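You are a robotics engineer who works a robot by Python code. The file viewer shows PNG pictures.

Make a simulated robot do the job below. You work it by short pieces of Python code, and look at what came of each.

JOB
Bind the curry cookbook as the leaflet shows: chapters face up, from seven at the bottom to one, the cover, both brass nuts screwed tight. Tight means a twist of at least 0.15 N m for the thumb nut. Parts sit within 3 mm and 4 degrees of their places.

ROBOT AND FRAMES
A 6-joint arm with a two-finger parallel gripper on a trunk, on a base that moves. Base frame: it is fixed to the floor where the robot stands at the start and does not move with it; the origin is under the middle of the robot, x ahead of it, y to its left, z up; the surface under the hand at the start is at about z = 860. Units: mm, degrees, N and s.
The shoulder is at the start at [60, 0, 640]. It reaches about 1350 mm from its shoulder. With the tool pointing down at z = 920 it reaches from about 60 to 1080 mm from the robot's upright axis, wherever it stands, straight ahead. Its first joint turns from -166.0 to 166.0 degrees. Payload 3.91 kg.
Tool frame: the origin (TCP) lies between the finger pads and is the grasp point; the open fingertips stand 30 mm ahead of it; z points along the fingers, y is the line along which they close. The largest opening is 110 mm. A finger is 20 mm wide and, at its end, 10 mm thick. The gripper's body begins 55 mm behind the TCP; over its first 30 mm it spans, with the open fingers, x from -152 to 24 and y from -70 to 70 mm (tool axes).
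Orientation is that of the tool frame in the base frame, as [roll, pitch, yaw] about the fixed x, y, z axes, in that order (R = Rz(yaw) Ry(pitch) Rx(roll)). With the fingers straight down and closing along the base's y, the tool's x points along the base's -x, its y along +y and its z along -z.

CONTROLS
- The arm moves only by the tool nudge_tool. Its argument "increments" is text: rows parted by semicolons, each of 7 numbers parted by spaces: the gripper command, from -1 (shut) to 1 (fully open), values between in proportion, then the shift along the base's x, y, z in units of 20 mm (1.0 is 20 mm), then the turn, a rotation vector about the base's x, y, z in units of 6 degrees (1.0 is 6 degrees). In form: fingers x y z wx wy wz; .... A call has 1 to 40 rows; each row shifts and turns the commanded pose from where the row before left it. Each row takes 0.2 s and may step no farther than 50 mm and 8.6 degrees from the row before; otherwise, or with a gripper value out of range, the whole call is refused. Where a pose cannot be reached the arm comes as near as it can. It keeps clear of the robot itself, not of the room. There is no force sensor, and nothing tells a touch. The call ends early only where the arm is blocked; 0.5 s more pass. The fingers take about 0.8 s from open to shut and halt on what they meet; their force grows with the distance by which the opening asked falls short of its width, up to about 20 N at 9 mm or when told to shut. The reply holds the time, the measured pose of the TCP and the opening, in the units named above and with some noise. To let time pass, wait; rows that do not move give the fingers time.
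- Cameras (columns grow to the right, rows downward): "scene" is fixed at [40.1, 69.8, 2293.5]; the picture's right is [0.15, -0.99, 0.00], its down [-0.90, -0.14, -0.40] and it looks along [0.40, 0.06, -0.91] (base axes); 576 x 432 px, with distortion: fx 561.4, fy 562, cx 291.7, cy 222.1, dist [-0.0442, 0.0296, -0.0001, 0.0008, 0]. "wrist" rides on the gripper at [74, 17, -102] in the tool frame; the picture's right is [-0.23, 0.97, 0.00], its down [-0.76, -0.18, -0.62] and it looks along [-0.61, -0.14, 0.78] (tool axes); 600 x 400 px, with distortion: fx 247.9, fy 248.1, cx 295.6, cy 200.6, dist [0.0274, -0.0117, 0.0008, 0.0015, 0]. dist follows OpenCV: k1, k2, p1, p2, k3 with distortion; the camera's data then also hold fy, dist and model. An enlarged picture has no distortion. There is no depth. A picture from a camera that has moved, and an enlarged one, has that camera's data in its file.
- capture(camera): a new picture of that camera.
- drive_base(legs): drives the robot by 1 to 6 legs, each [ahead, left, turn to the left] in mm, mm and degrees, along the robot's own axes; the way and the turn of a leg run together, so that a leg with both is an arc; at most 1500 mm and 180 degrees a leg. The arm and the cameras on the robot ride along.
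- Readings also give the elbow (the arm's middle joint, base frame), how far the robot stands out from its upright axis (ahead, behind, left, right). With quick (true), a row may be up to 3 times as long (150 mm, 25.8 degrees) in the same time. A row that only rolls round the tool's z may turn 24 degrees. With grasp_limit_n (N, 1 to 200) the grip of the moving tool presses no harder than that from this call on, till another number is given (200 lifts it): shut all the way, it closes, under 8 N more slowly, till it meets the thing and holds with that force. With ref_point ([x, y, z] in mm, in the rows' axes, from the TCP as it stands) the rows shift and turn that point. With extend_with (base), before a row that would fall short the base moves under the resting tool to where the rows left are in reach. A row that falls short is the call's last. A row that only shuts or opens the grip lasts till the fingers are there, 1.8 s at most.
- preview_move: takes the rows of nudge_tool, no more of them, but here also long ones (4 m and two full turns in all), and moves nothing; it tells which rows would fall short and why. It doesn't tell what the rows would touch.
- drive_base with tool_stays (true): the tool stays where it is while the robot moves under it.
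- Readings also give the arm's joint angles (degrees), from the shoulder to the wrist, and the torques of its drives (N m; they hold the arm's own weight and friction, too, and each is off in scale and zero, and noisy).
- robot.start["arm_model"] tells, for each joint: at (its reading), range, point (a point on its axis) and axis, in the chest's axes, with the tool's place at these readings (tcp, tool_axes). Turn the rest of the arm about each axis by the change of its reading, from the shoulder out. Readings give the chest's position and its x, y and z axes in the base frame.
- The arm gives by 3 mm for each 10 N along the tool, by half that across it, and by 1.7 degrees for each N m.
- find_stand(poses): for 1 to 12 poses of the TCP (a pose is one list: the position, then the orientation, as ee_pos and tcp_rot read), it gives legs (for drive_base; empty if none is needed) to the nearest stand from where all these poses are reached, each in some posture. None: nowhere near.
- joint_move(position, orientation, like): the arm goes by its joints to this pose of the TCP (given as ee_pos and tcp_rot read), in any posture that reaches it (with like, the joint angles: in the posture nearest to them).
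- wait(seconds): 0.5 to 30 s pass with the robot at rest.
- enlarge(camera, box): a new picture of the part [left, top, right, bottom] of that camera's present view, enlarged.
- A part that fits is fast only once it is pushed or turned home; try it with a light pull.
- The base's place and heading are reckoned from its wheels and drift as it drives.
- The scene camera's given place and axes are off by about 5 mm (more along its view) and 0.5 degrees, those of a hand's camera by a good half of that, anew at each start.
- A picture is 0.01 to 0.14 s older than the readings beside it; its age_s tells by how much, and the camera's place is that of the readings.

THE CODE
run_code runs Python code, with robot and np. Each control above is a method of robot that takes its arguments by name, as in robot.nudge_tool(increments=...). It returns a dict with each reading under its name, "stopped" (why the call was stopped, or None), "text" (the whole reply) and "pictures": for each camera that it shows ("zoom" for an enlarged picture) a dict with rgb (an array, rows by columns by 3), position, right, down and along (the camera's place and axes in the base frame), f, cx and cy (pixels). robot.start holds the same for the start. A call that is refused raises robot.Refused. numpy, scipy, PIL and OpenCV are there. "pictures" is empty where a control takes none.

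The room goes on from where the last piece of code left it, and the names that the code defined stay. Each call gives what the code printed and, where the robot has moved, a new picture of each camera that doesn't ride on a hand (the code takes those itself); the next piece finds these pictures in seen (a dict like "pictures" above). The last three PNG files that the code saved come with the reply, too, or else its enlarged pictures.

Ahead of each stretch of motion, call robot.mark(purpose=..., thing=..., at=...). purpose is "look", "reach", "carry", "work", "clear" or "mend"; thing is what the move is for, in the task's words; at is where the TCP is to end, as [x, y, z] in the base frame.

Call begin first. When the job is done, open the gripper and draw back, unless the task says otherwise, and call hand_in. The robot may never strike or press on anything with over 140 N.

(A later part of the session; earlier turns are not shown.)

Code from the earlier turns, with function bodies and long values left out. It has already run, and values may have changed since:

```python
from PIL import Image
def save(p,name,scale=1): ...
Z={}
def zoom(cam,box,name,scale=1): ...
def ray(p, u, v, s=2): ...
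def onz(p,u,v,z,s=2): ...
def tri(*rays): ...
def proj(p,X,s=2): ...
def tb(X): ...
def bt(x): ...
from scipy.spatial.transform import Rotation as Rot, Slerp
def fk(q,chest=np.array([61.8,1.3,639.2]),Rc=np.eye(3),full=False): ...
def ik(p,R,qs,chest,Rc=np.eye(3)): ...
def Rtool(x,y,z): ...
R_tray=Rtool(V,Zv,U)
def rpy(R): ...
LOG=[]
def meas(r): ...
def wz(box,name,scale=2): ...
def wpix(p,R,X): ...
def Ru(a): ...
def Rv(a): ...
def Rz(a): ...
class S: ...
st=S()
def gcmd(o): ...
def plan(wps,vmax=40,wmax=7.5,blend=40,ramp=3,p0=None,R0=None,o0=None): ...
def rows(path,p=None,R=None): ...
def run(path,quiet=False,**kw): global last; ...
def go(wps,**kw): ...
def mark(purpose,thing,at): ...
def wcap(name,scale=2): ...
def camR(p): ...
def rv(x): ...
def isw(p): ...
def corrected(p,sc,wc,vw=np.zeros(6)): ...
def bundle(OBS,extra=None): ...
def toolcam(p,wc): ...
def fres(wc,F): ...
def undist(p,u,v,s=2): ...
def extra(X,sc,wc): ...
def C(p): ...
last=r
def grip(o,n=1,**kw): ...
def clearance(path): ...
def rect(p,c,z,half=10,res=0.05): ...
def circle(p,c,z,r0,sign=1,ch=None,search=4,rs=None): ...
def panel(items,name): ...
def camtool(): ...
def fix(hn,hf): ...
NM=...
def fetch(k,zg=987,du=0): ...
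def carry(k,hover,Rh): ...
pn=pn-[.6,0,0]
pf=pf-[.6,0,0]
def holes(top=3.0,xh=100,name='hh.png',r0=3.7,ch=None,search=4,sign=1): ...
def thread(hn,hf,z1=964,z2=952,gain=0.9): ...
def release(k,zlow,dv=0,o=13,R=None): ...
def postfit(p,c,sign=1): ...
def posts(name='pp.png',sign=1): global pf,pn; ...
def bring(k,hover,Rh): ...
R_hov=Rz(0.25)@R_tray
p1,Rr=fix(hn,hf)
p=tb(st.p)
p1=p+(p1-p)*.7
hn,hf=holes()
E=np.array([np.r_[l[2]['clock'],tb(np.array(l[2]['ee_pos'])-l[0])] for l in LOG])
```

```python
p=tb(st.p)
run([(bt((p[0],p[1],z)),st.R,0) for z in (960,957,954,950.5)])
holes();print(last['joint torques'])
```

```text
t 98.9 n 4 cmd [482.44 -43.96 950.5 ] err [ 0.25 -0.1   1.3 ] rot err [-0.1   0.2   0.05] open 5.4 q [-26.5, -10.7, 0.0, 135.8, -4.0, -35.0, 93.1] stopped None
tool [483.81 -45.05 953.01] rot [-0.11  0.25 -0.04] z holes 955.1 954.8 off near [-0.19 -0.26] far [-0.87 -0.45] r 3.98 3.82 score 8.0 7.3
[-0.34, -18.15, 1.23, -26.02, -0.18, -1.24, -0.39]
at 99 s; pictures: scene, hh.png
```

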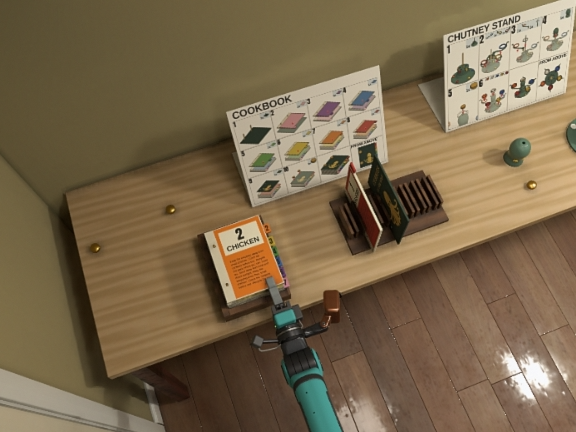

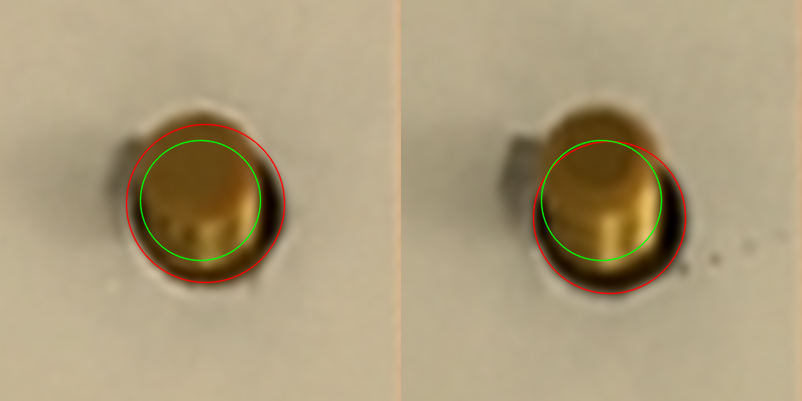

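```python
release('orange',950.5)
wz([170,0,430,250],'wO2')
```

```text
t 100.8 n 7 cmd [447.   -43.96 952.5 ] err [ 1.91 -0.63  2.  ] rot err [-0.1   0.3   0.05] open 12.5 q [-26.3, -14.5, 0.0, 138.6, -4.5, -33.9, 93.7] stopped None
posts [536.55  59.05 960.4 ] [646.35  59.6  960.4 ]
at 101 s; pictures: scene, sO.png, pp.png, wO2.png
```

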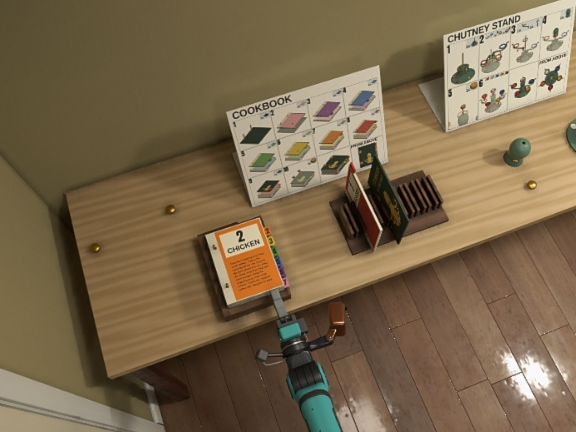

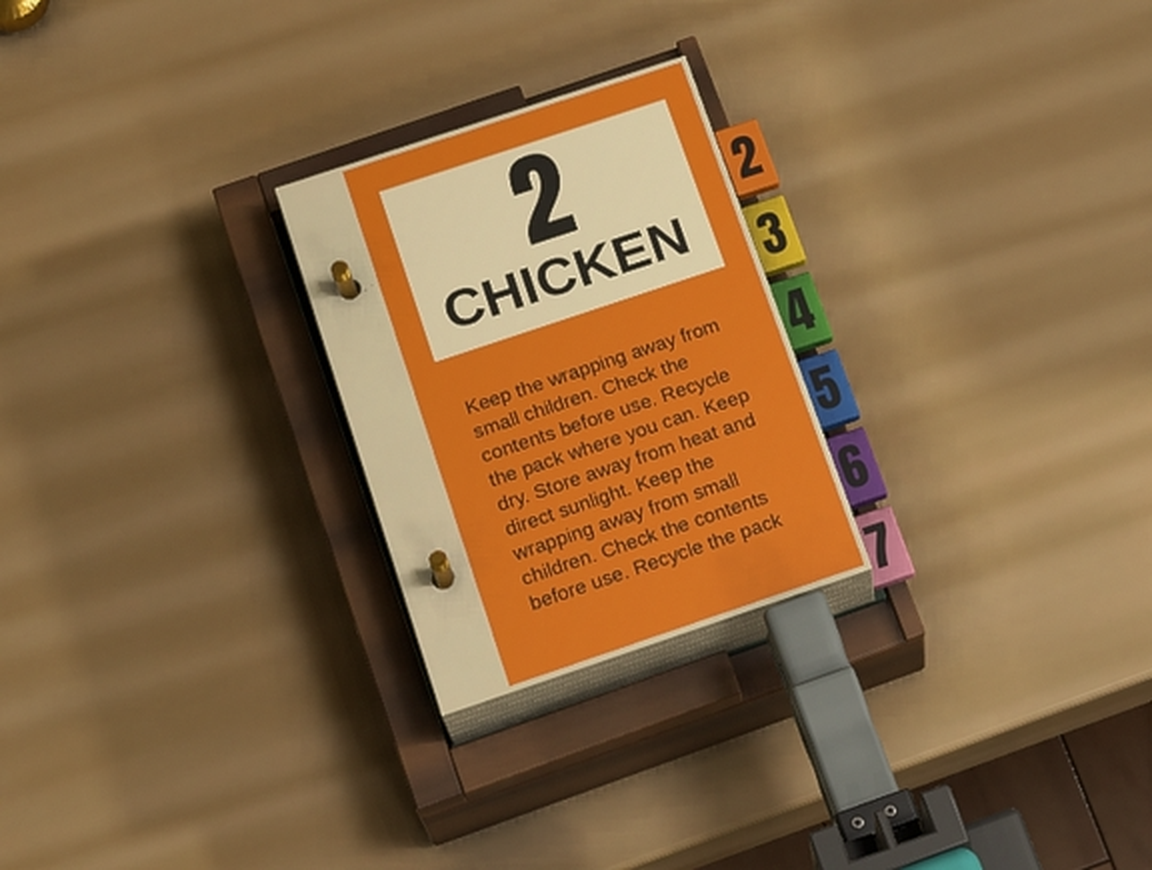

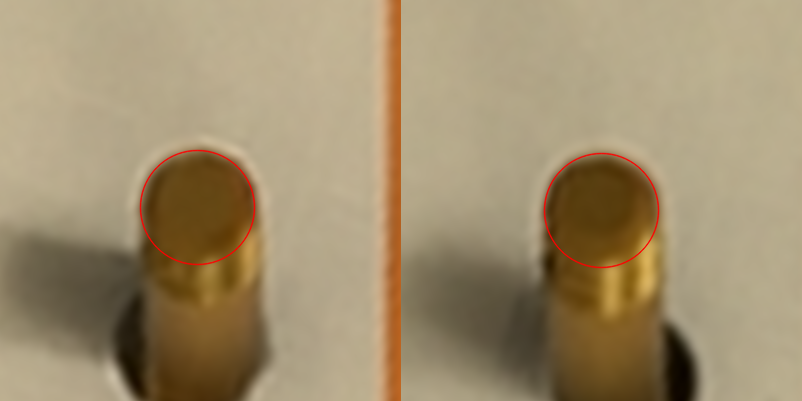

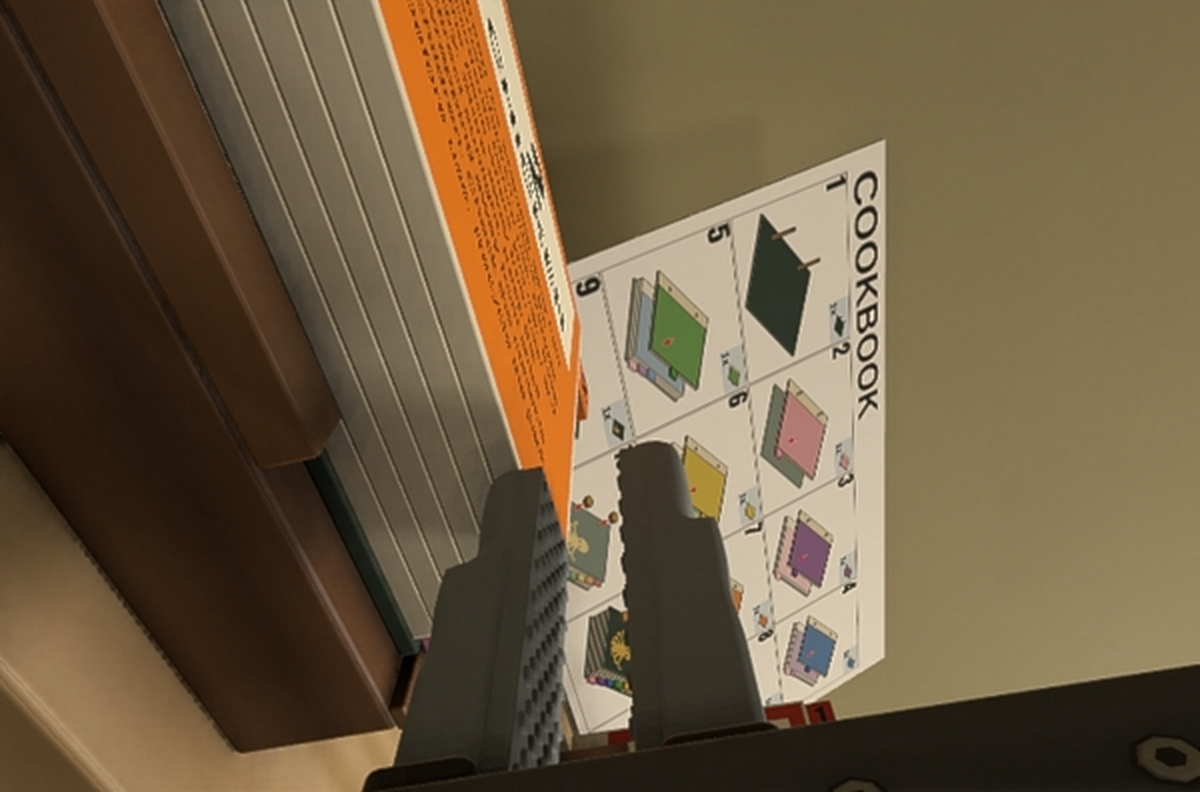

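```python
fetch('red',du=-4.5,zg=986)
bring('red',(483.3,-43.3,971),Rz(0.15)@Ru(-3.5)@R_tray)
hn,hf=holes()
wz([170,0,430,250],'wHz')
```

```text
t 105.7 n 21 cmd [ 505.32 -341.    986.  ] err [ 1.11 -0.99  4.  ] rot err [-0.09  0.28 -0.  ] open 5.6 q [7.2, -0.5, 0.0, 121.4, -55.1, -46.1, 44.6] stopped None
21 92.06866650997881
t 110.2 n 21 cmd [483.3 -43.3 971. ] err [ 0.06 -0.79  1.8 ] rot err [-0.2   0.3  -0.07] open 5.6 q [-26.4, -11.9, 0.0, 134.3, -5.1, -32.4, 90.6] stopped None
tool [482.95 -45.05 974.85] rot [-0.18  0.12 -0.05] z holes 970.0 969.8 off near [-0.36 -1.83] far [-0.69 -2.14] r 3.74 3.7 score 10.0 10.1
at 110 s; pictures: scene, hh.png, wHz.png
```

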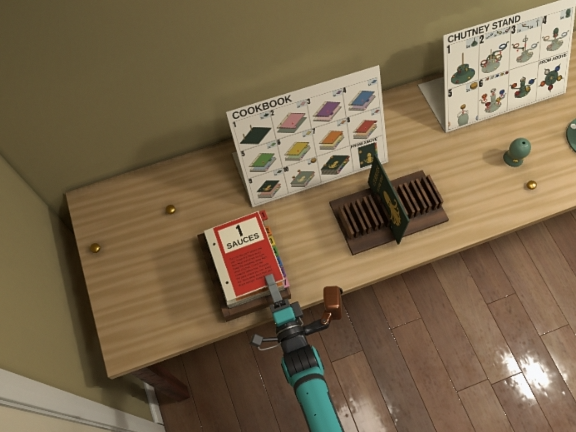

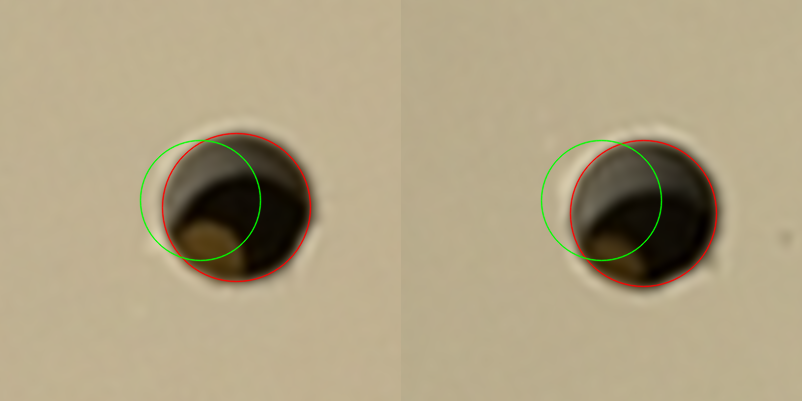

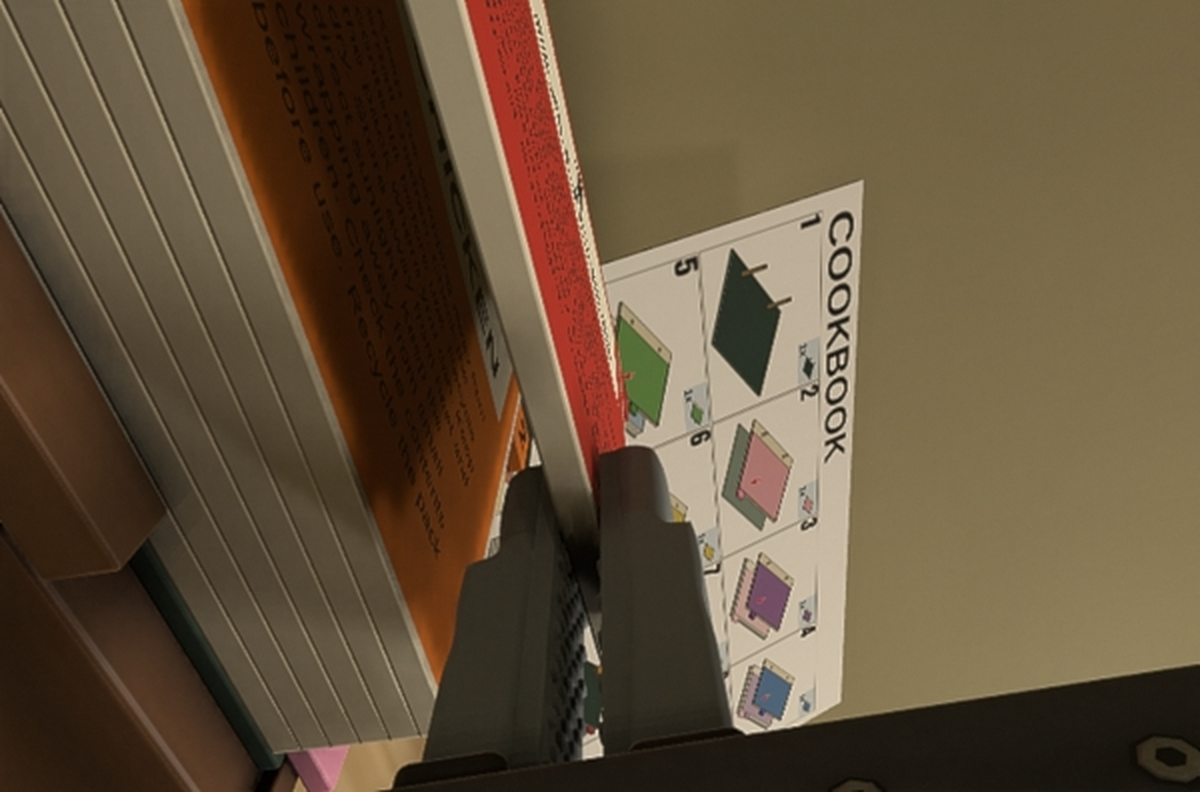

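```python
mark('carry',NM['red'],(484,-41,957))
def trim(hn,hf,dz,gain=.85,dv=0):
    p1,Rr=fix(hn-[0,dv],hf-[0,dv]);p=tb(st.p);p1=p+(p1-p)*gain;Rr=Rot.from_rotvec(gain*Rot.from_matrix(Rr@st.R.T).as_rotvec()).as_matrix()@st.R
    run([(bt(p1+[0,0,dz/2]),Rr,0),(bt(p1+[0,0,dz]),Rr,0)])
trim(hn,hf,-2,dv=.2)
hn,hf=holes()
```

```text
t 110.9 n 2 cmd [483.98 -41.69 969.  ] err [ 0.97 -0.99  1.8 ] rot err [-0.2  0.3 -0.2] open 5.6 q [-26.7, -11.6, 0.0, 134.3, -4.4, -32.7, 90.0] stopped None
tool [485.62 -43.38 972.96] rot [-0.25  0.16 -0.15] z holes 968.0 967.7 off near [0.68 0.29] far [ 0.37 -0.09] r 3.73 3.72 score 10.2 10.1
at 111 s; pictures: scene, hh.png
```

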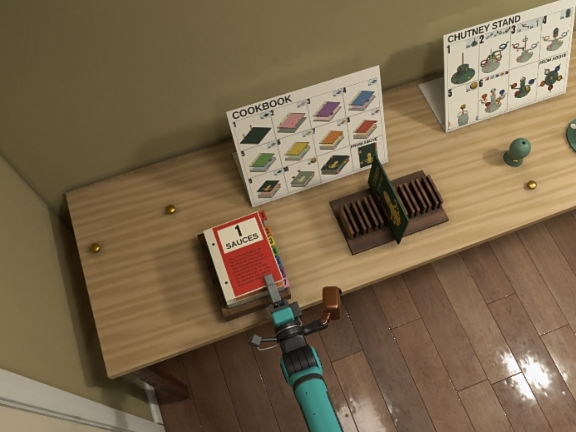

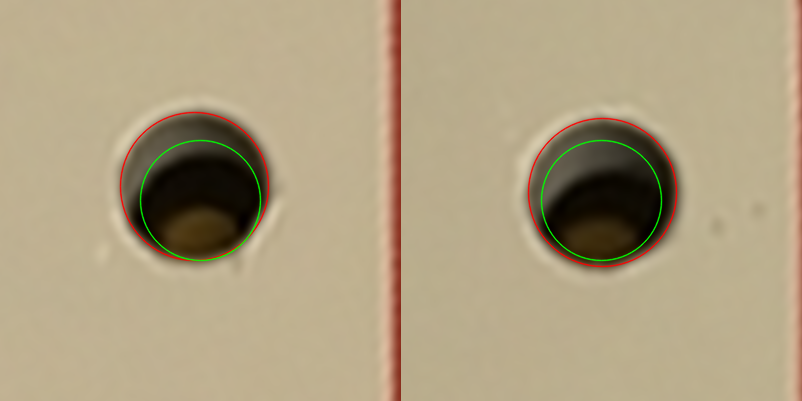

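```python
p=tb(st.p)
run([(bt((p[0]-.2,p[1],z)),st.R,0) for z in (966.5,963.5,960,956.5)])
holes();print(last['joint torques'])
```

```text
t 112.0 n 4 cmd [483.78 -41.69 956.5 ] err [ 2.18 -0.41  3.1 ] rot err [-0.2  -0.    0.11] open 5.6 q [-26.5, -10.9, 0.0, 135.2, -5.1, -34.5, 90.6] stopped None
tool [486.25 -43.26 961.17] rot [-0.12 -0.05  0.11] z holes 956.4 956.4 off near [0.55 0.27] far [0.29 0.54] r 3.86 3.94 score 8.8 8.0
[0.39, -17.1, 1.23, -26.21, -0.04, -0.91, -0.5]
at 112 s; pictures: scene, hh.png
```

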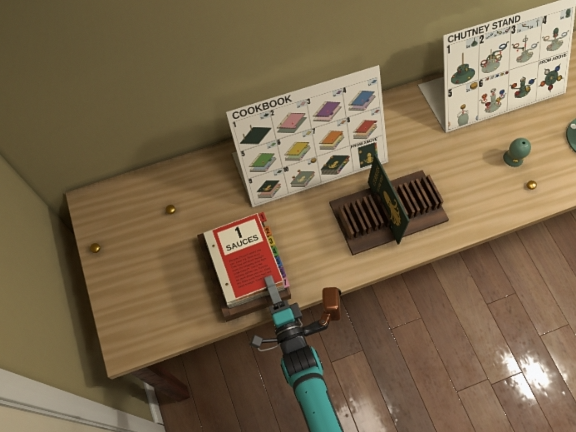

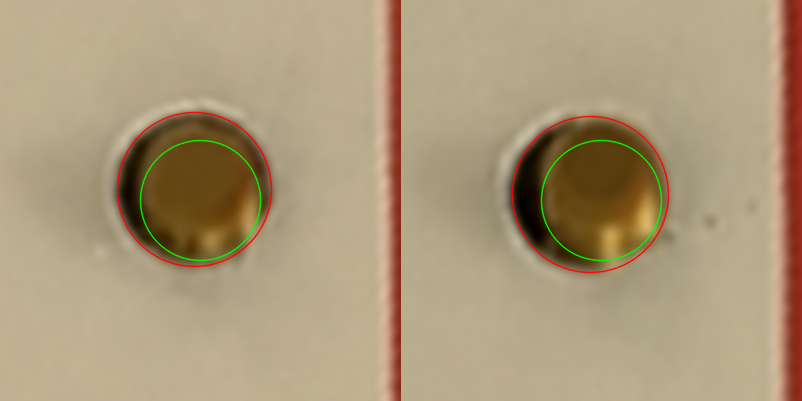

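```python
p0=tb(st.p)
mark('clear',NM['red'],(447,p0[1],957.5))
path=[(st.p+[0,0,0.3],st.R,13),(st.p+[0,0,1],st.R,13)]
path+=plan([((447,p0[1],957.5),st.R,13)],vmax=15,ramp=2,p0=path[-1][0],o0=13)
run(path)
zoom('scene',[185,210,305,325],'sO',2);posts()
wz([170,0,430,250],'wO2')
```

```text
t 114.1 n 7 cmd [447.   -41.69 957.5 ] err [ 1.19 -1.92  2.2 ] rot err [-0.2   0.1   0.11] open 12.4 q [-26.2, -14.8, 0.0, 138.3, -5.8, -33.6, 91.2] stopped None
posts [536.65  59.15 960.4 ] [646.3  59.5 960.4]
at 114 s; pictures: scene, sO.png, pp.png, wO2.png
```

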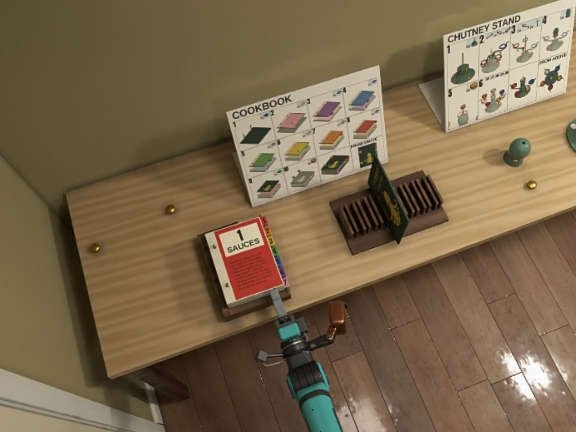

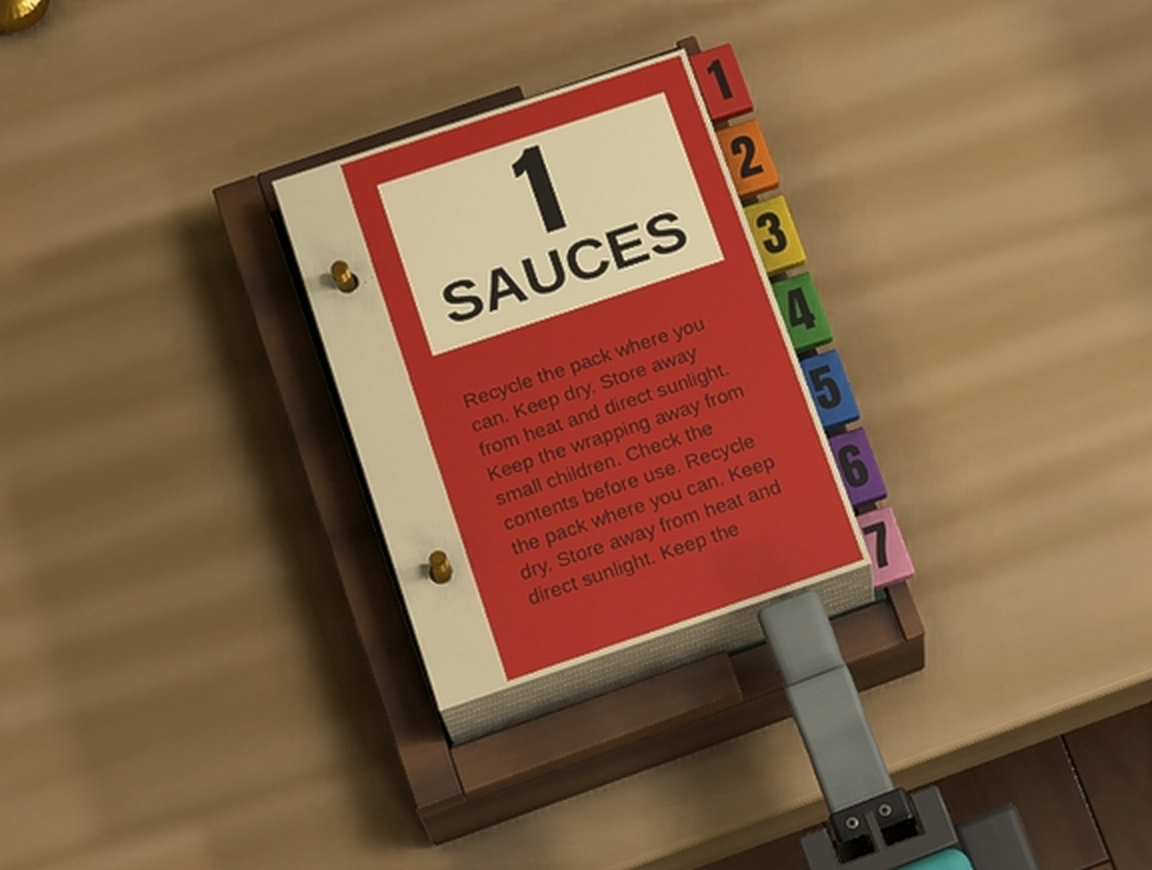

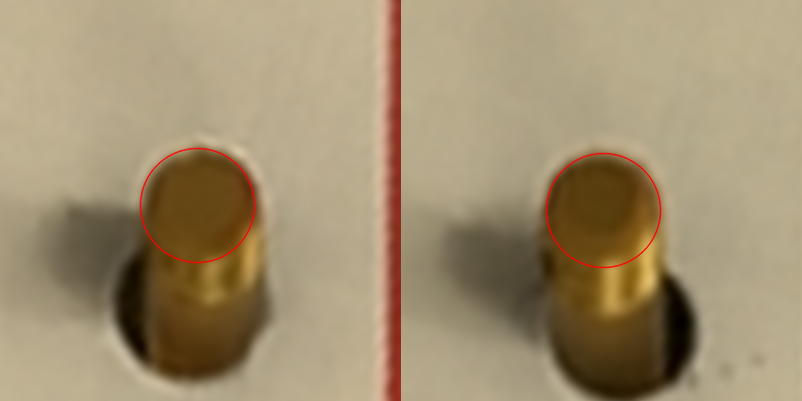

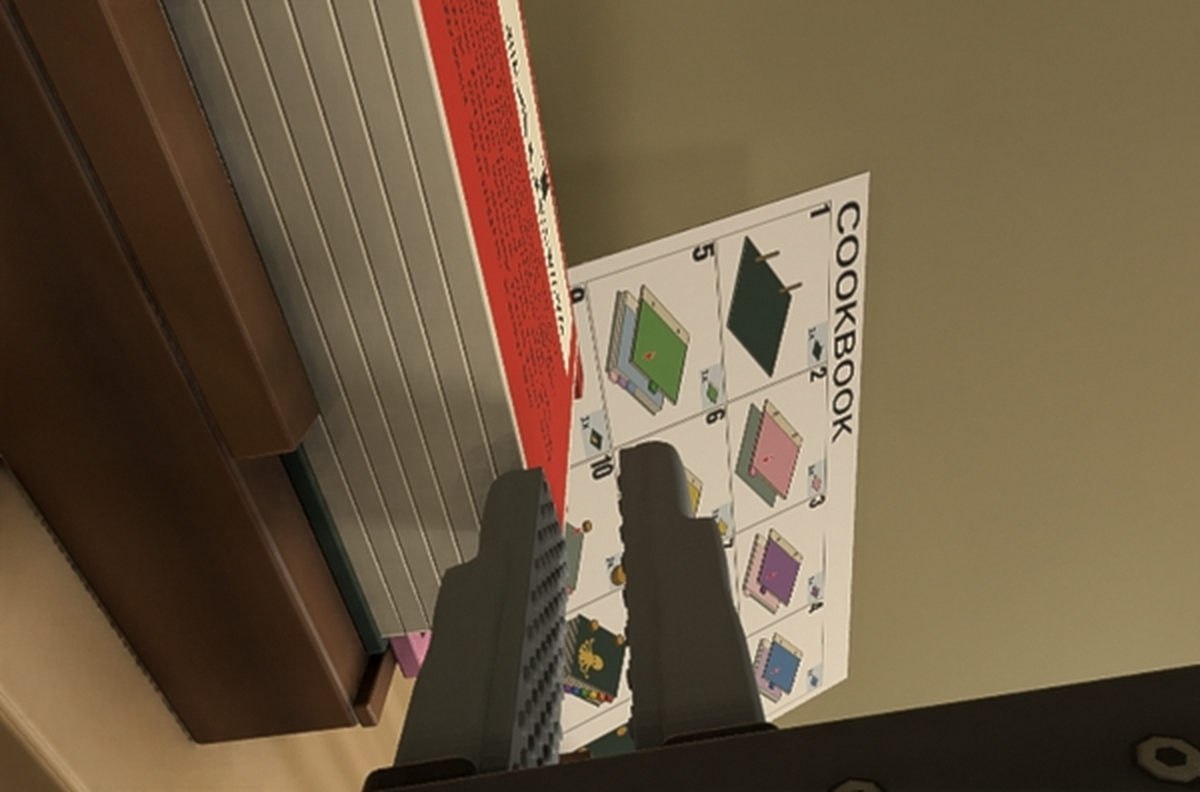

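```python
p=zoom('scene',[345,165,441,250],'cov',2)
for z in (887.3,890.3): print(proj(C(p),bt((560.5,-410.7,z))))
print(proj(C(p),bt((512.4,-410.7,873.5))),proj(C(p),bt((512.4,-410.7,1028))))
```

```text
[555.98 636.49]
[557.7 632. ]
[622.44 812.79] [726.94 575.58]
at 114 s; pictures: cov.png
```

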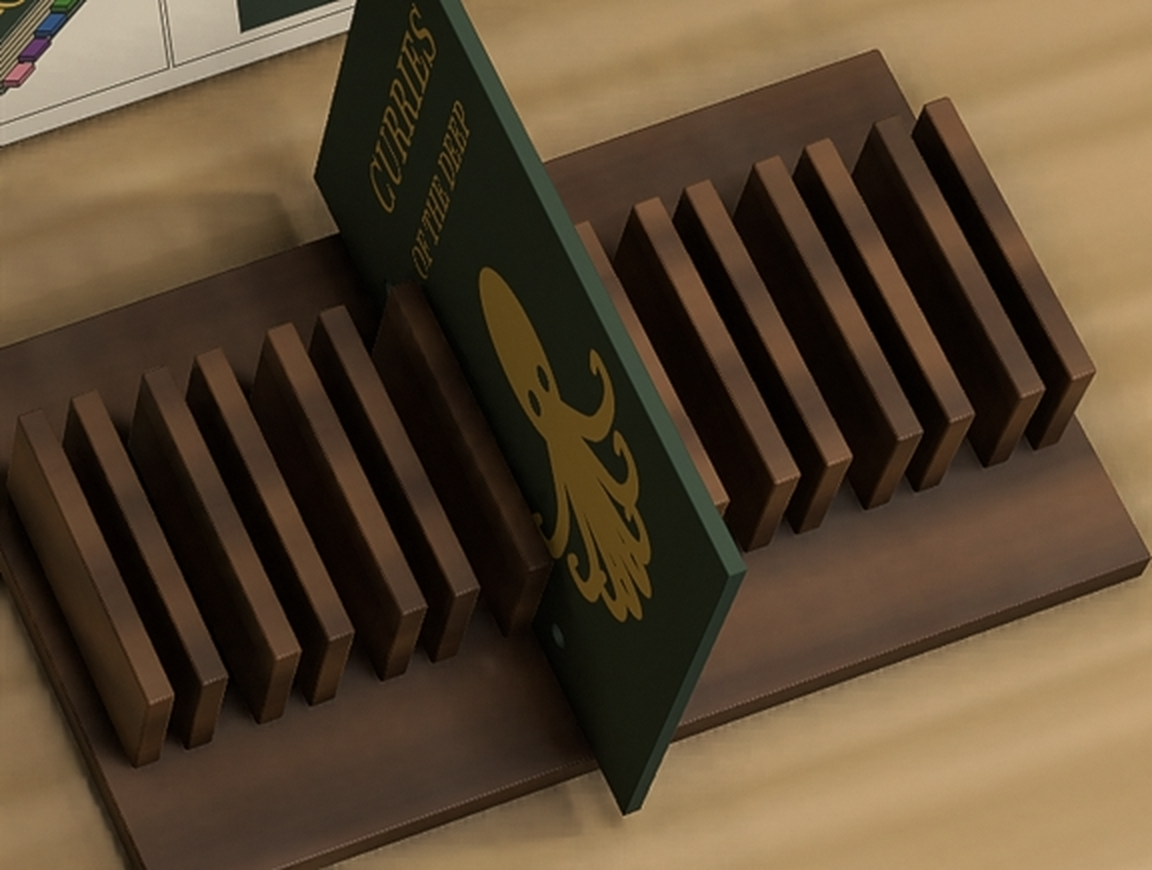

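```python
fetch('cover',du=-5,zg=988)
bring('cover',(483.3,-42.0,973.5),Rz(0.15)@Ru(-5)@R_tray)
hn,hf=holes(top=2.5,sign=-1,search=5)
wz([170,0,430,250],'wHz')
save(Z['h'],'h.png',2)
```

```text
t 118.5 n 20 cmd [ 505.18 -412.9   988.  ] err [ 0.45 -0.19  2.9 ] rot err [ 0.25  0.16 -0.2 ] open 4.9 q [12.8, 3.5, 0.0, 116.7, -60.5, -49.6, 49.0] stopped None
22 99
t 123.1 n 22 cmd [483.3 -42.  973.5] err [1.24 0.   2.7 ] rot err [-0.4   0.1   0.04] open 4.9 q [-26.8, -12.1, 0.0, 134.1, -4.5, -32.1, 88.5] stopped None
tool [483.2  -42.46 977.99] rot [-0.26  0.01 -0.13] z holes 969.9 969.8 off near [2.25 3.67] far [0.71 4.99] r 3.54 3.58 score 1.0 1.0
at 123 s; pictures: scene, hh.png, wHz.png, h.png
```

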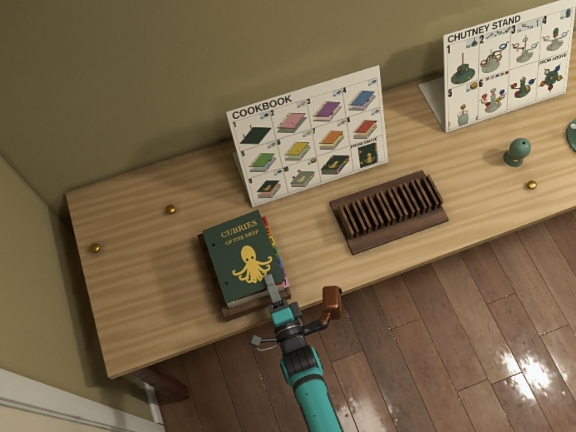

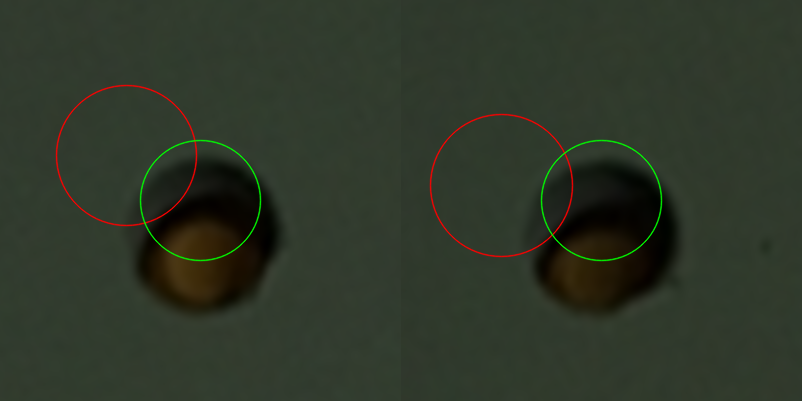

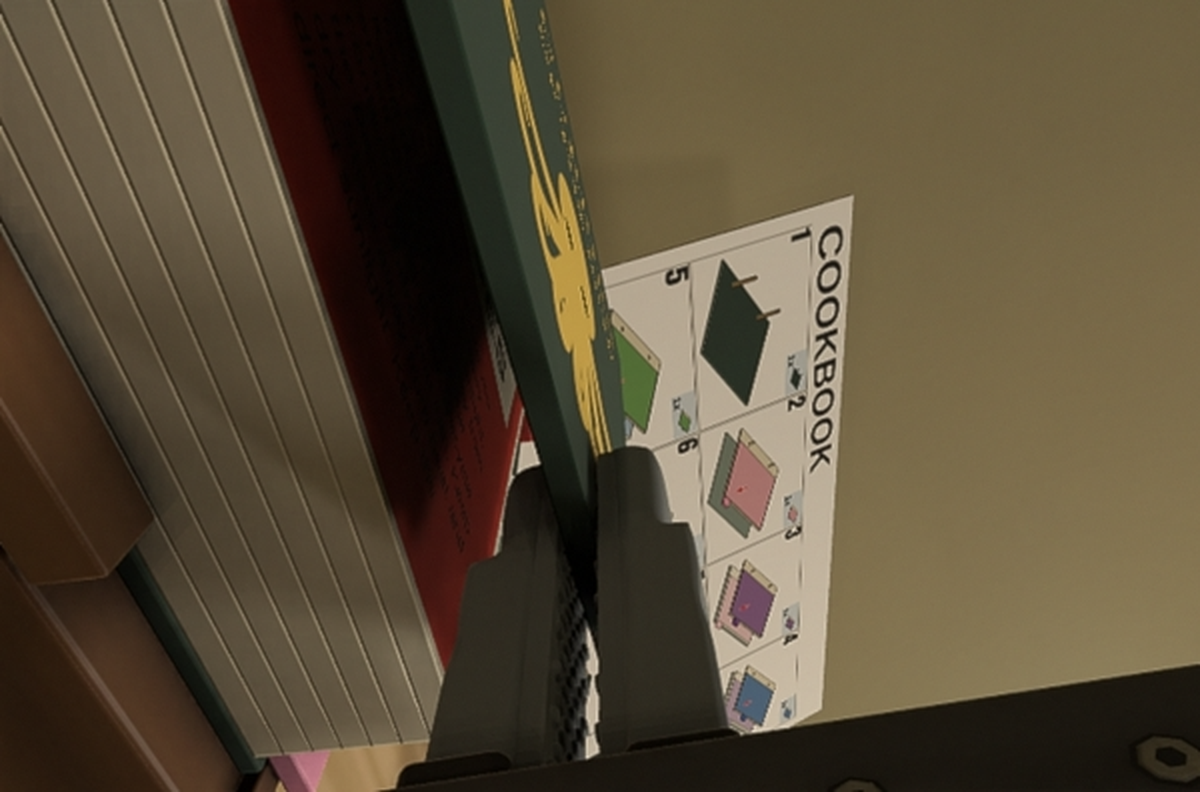

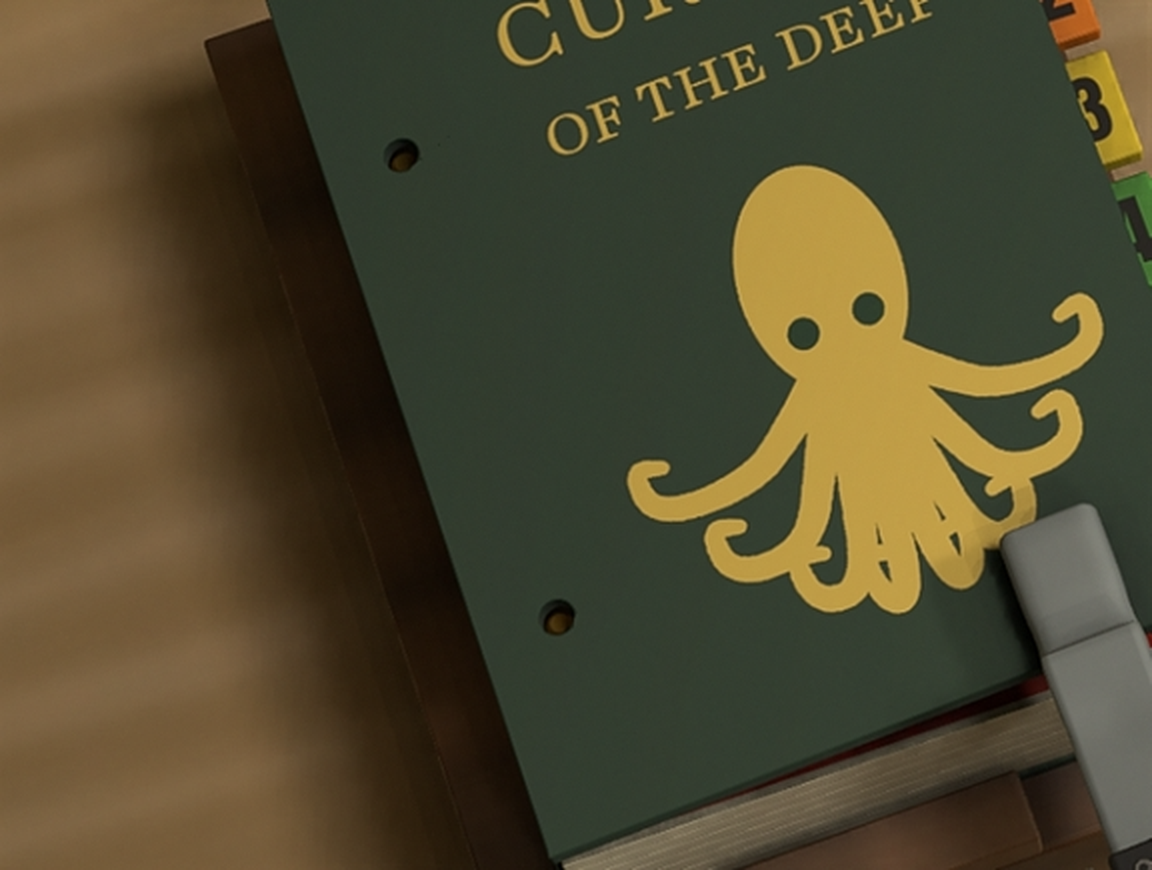

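```python
hn,hf=holes(top=2.5,sign=1,ch=(-0.2,1,0.6))
```

```text
tool [483.2  -42.46 977.99] rot [-0.26  0.01 -0.13] z holes 969.9 969.8 off near [-1.74 -0.15] far [-1.81  0.01] r 3.8 3.8 score 6.4 6.2
at 123 s; pictures: hh.png
```

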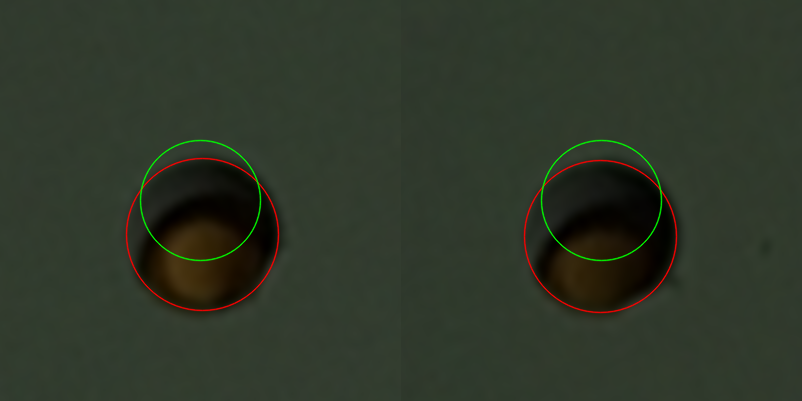

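```python
mark('carry',NM['cover'],(485,-42,961))
trim(hn,hf,-2.5,dv=.25,gain=.8)
hn,hf=holes(top=2.5,sign=1,ch=(-0.2,1,0.6))
```

```text
t 123.8 n 2 cmd [484.6  -41.62 971.  ] err [0.18 0.06 3.3 ] rot err [-0.4   0.1   0.11] open 4.9 q [-26.7, -11.8, 0.0, 134.1, -4.5, -32.5, 88.4] stopped None
tool [485.69 -42.4  975.97] rot [-0.35  0.08  0.11] z holes 967.6 967.5 off near [ 0.14 -0.31] far [ 0.11 -0.17] r 3.84 3.81 score 5.9 6.1
at 124 s; pictures: scene, hh.png
```

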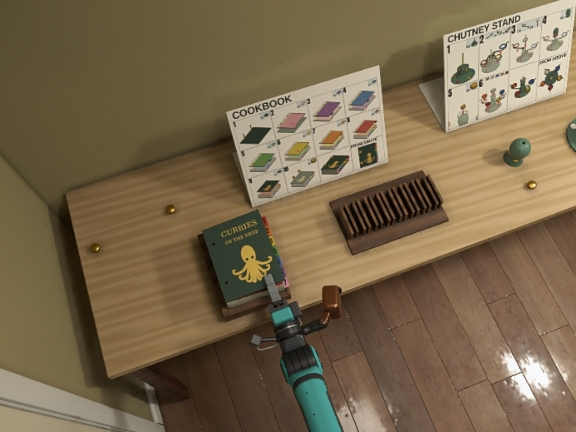

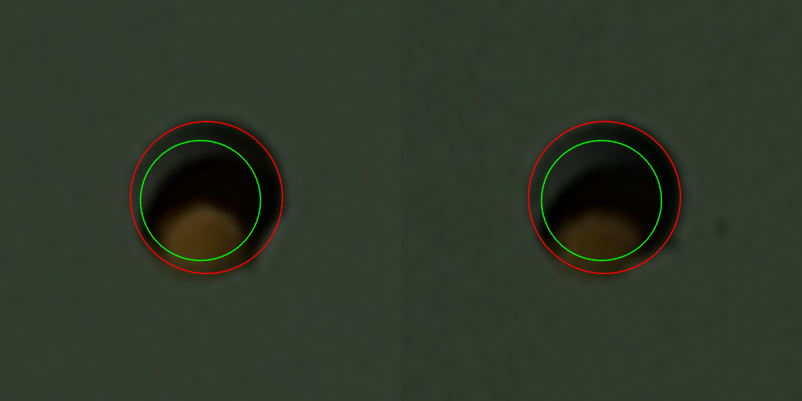

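```python
p=tb(st.p)
run([(bt((p[0],p[1]+.3,z)),st.R,0) for z in (968.5,966,963.3,960.5)])
holes(top=2.5,sign=1,ch=(-0.2,1,0.6));print(last['joint torques'])
wz([170,0,430,250],'wHz2')
```

```text
t 125.0 n 4 cmd [484.6  -41.32 960.5 ] err [-0.36 -1.2   2.9 ] rot err [-0.4   0.1   0.11] open 4.9 q [-26.7, -11.1, 0.0, 134.8, -4.4, -33.8, 88.3] stopped None
tool [485.49 -41.97 964.39] rot [-0.34 -0.04  0.1 ] z holes 956.7 956.6 off near [ 0.32 -0.35] far [1.38 1.55] r 4.02 3.79 score 5.9 2.5
[0.1, -17.81, 1.91, -25.27, -0.19, -1.16, -0.3]
at 125 s; pictures: scene, hh.png, wHz2.png
```

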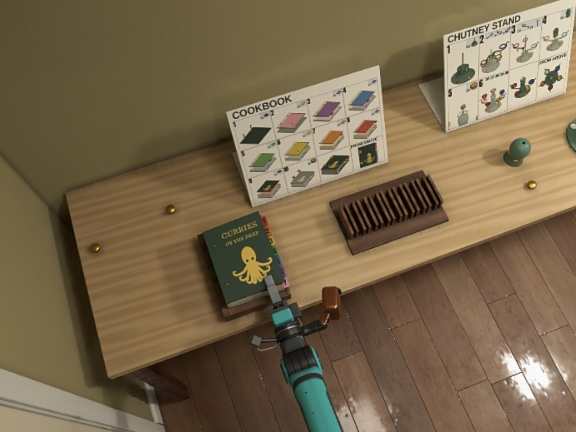

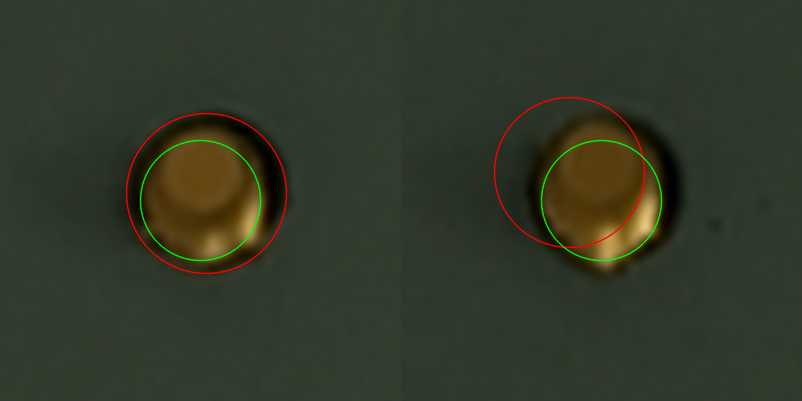

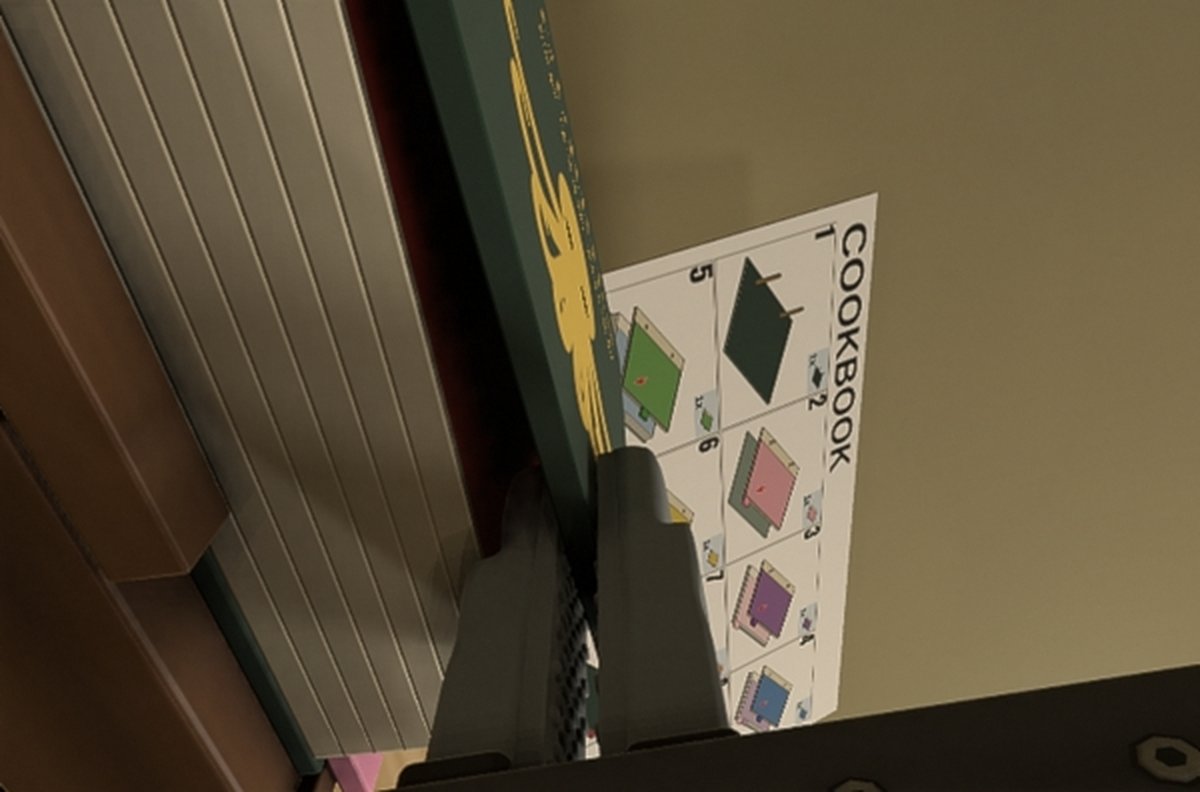

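```python
p0=tb(st.p)
mark('clear',NM['cover'],(445,p0[1],962.3))
path=[(st.p+[0,0,1],st.R,11.5),(st.p+[0,0,1.8],st.R,11.5)]
path+=plan([((445,p0[1],962.3),st.R,11.5)],vmax=12,ramp=2,p0=path[-1][0],o0=11.5)
run(path)
zoom('scene',[185,210,305,325],'sO',2)
p=robot.enlarge(camera='scene',box=[180,232,276,304])['pictures']['zoom'];Z['pp']=p
panel([(p,pn,960.4,[(pn[0]-.4,pn[1],2.9,(255,0,0))]),(p,pf,960.4,[(pf[0]-.45,pf[1],2.9,(255,0,0))])],'pp.png')
wz([170,0,430,250],'wO2')
```

```text
t 126.9 n 8 cmd [445.   -41.32 962.3 ] err [ 1.89 -0.53  4.  ] rot err [-0.4  0.2  0.2] open 11.9 q [-26.4, -15.2, 0.0, 138.0, -5.3, -32.8, 89.1] stopped None
at 127 s; pictures: scene, sO.png, pp.png, wO2.png
```

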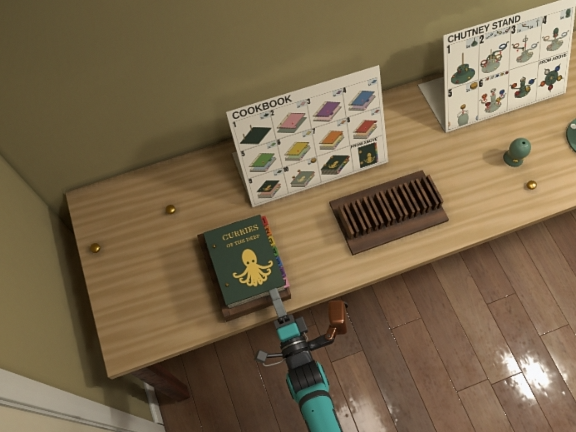

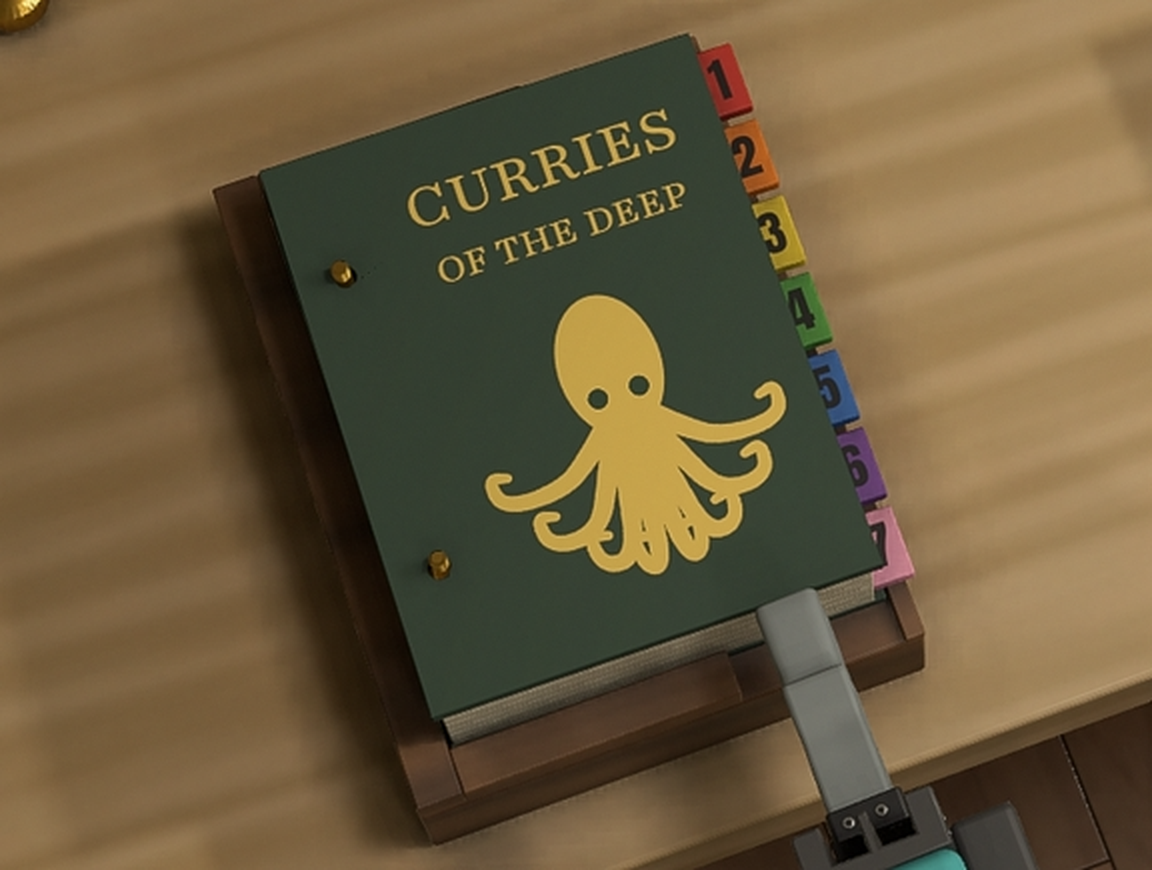

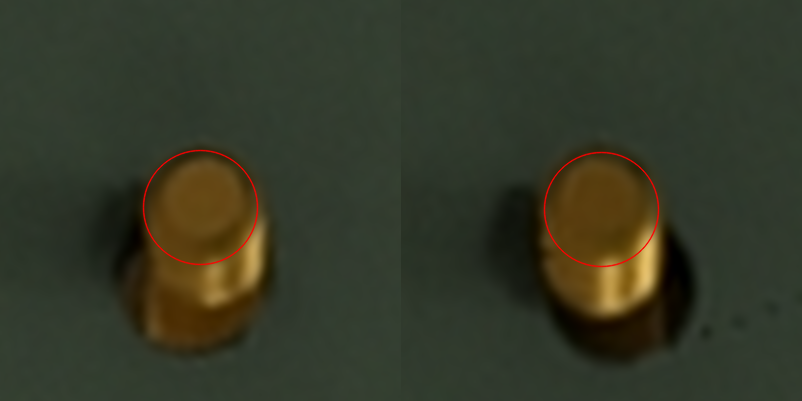

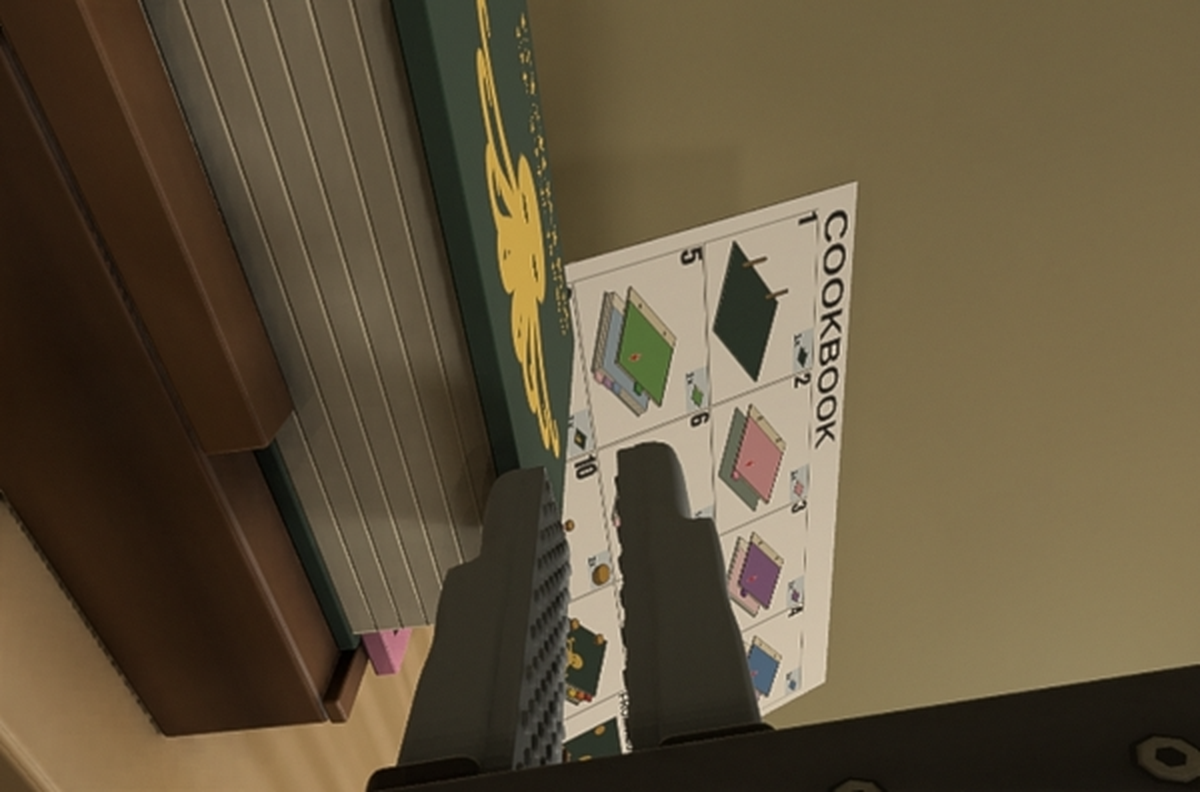

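```python
a=zoom('scene',[130,175,226,247],'n1',1);b=zoom('scene',[55,205,151,277],'n2',1)
ztab=861.5
cb=C(Z['wBnut'])
for zt in (872,875):
    c1=tb(onz(C(Z['nuts']),917,236,zt));c2=tb(onz(C(Z['nuts']),192,602,zt));print(zt,c1,c2)
# side silhouettes of nut 2
nrm=c2-tb(cb['position']);nrm[2]=0;nrm/=np.linalg.norm(nrm)
for nm,px in [('body L bot',(433,432)),('body L top',(438,492)),('body R bot',(685,340)),('body R top',(690,402)),('collar L bot',(470,385)),('collar R bot',(639,323)),('collar R top',(640,340)),('top',(575,478))]:
    o,d=ray(cb,*px);o=tb(o);d=tb(d);x=o+d*((c2-o)@nrm)/(d@nrm);print(nm,x,'side',round(np.cross(nrm,x-c2)[2],2))
full=seen['scene']
def sray(u,v):
    c=C(full);d=np.stack([c['right'],c['down'],c['along']],1)@undist(full,u,v,1);return c['position'],d
def sonz(u,v,z): o,d=sray(u,v);return tb(o+d*(z-o[2])/d[2])
print('table corners',sonz(67,193,ztab),sonz(108,377,ztab),sonz(230,140,ztab))
def wray(p,u,v):
    c=C(p);d=np.stack([c['right'],c['down'],c['along']],1)@undist(p,u,v,2);return c['position'],d/np.linalg.norm(d)
def nr(r): return r[0],r[1]/np.linalg.norm(r[1])
print('leaflet top left',[tb(x) if i==0 else x for i,x in enumerate(tri(nr(sray(227,111)),wray(Z['wB'],634,447),wray(Z['wH'],770,107)))])
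# room corner: vertical line
r1=wray(Z['wB'],1062,200);r2=wray(Z['wA'],985,320);r3=wray(Z['w1'],1120,362)
fl=lambda r:(r[0]*[1,1,0],r[1]*[1,1,0]/np.linalg.norm(r[1][:2]))
x,e=tri(fl(r1),fl(r2),fl(r3));print('room corner',tb(x),e)
im=Image.fromarray(full['rgb']).crop((0,100,300,432)).resize((900,996),Image.LANCZOS);im.save('f.png')
```

```text
872 [831.58 143.58 872.  ] [791.17 369.89 872.  ]
875 [829.98 143.37 875.  ] [789.66 369.2  875.  ]
body L bot [797.96 358.57 863.48] side -13.48
body L top [797.99 358.54 872.11] side -13.52
body R bot [781.88 379.15 863.12] side 12.63
body R top [781.89 379.14 871.64] side 12.62
collar L bot [795.32 361.95 858.8 ] side -9.19
collar R bot [784.55 375.74 858.65] side 8.31
collar R top [784.57 375.71 860.98] side 8.27
top [789.24 369.73 876.64] side 0.68
table corners [991.8  413.72 861.5 ] [439.85 414.64 861.5 ] [996.69 -83.67 861.5 ]
leaflet top left [array([ 910.83,  -77.68, 1125.99]), array([1.34, 1.99, 1.09])]
room corner [1013.6   494.91    0.  ] [2.13 2.89 0.78]
at 127 s; pictures: n1.png, n2.png, f.png
```

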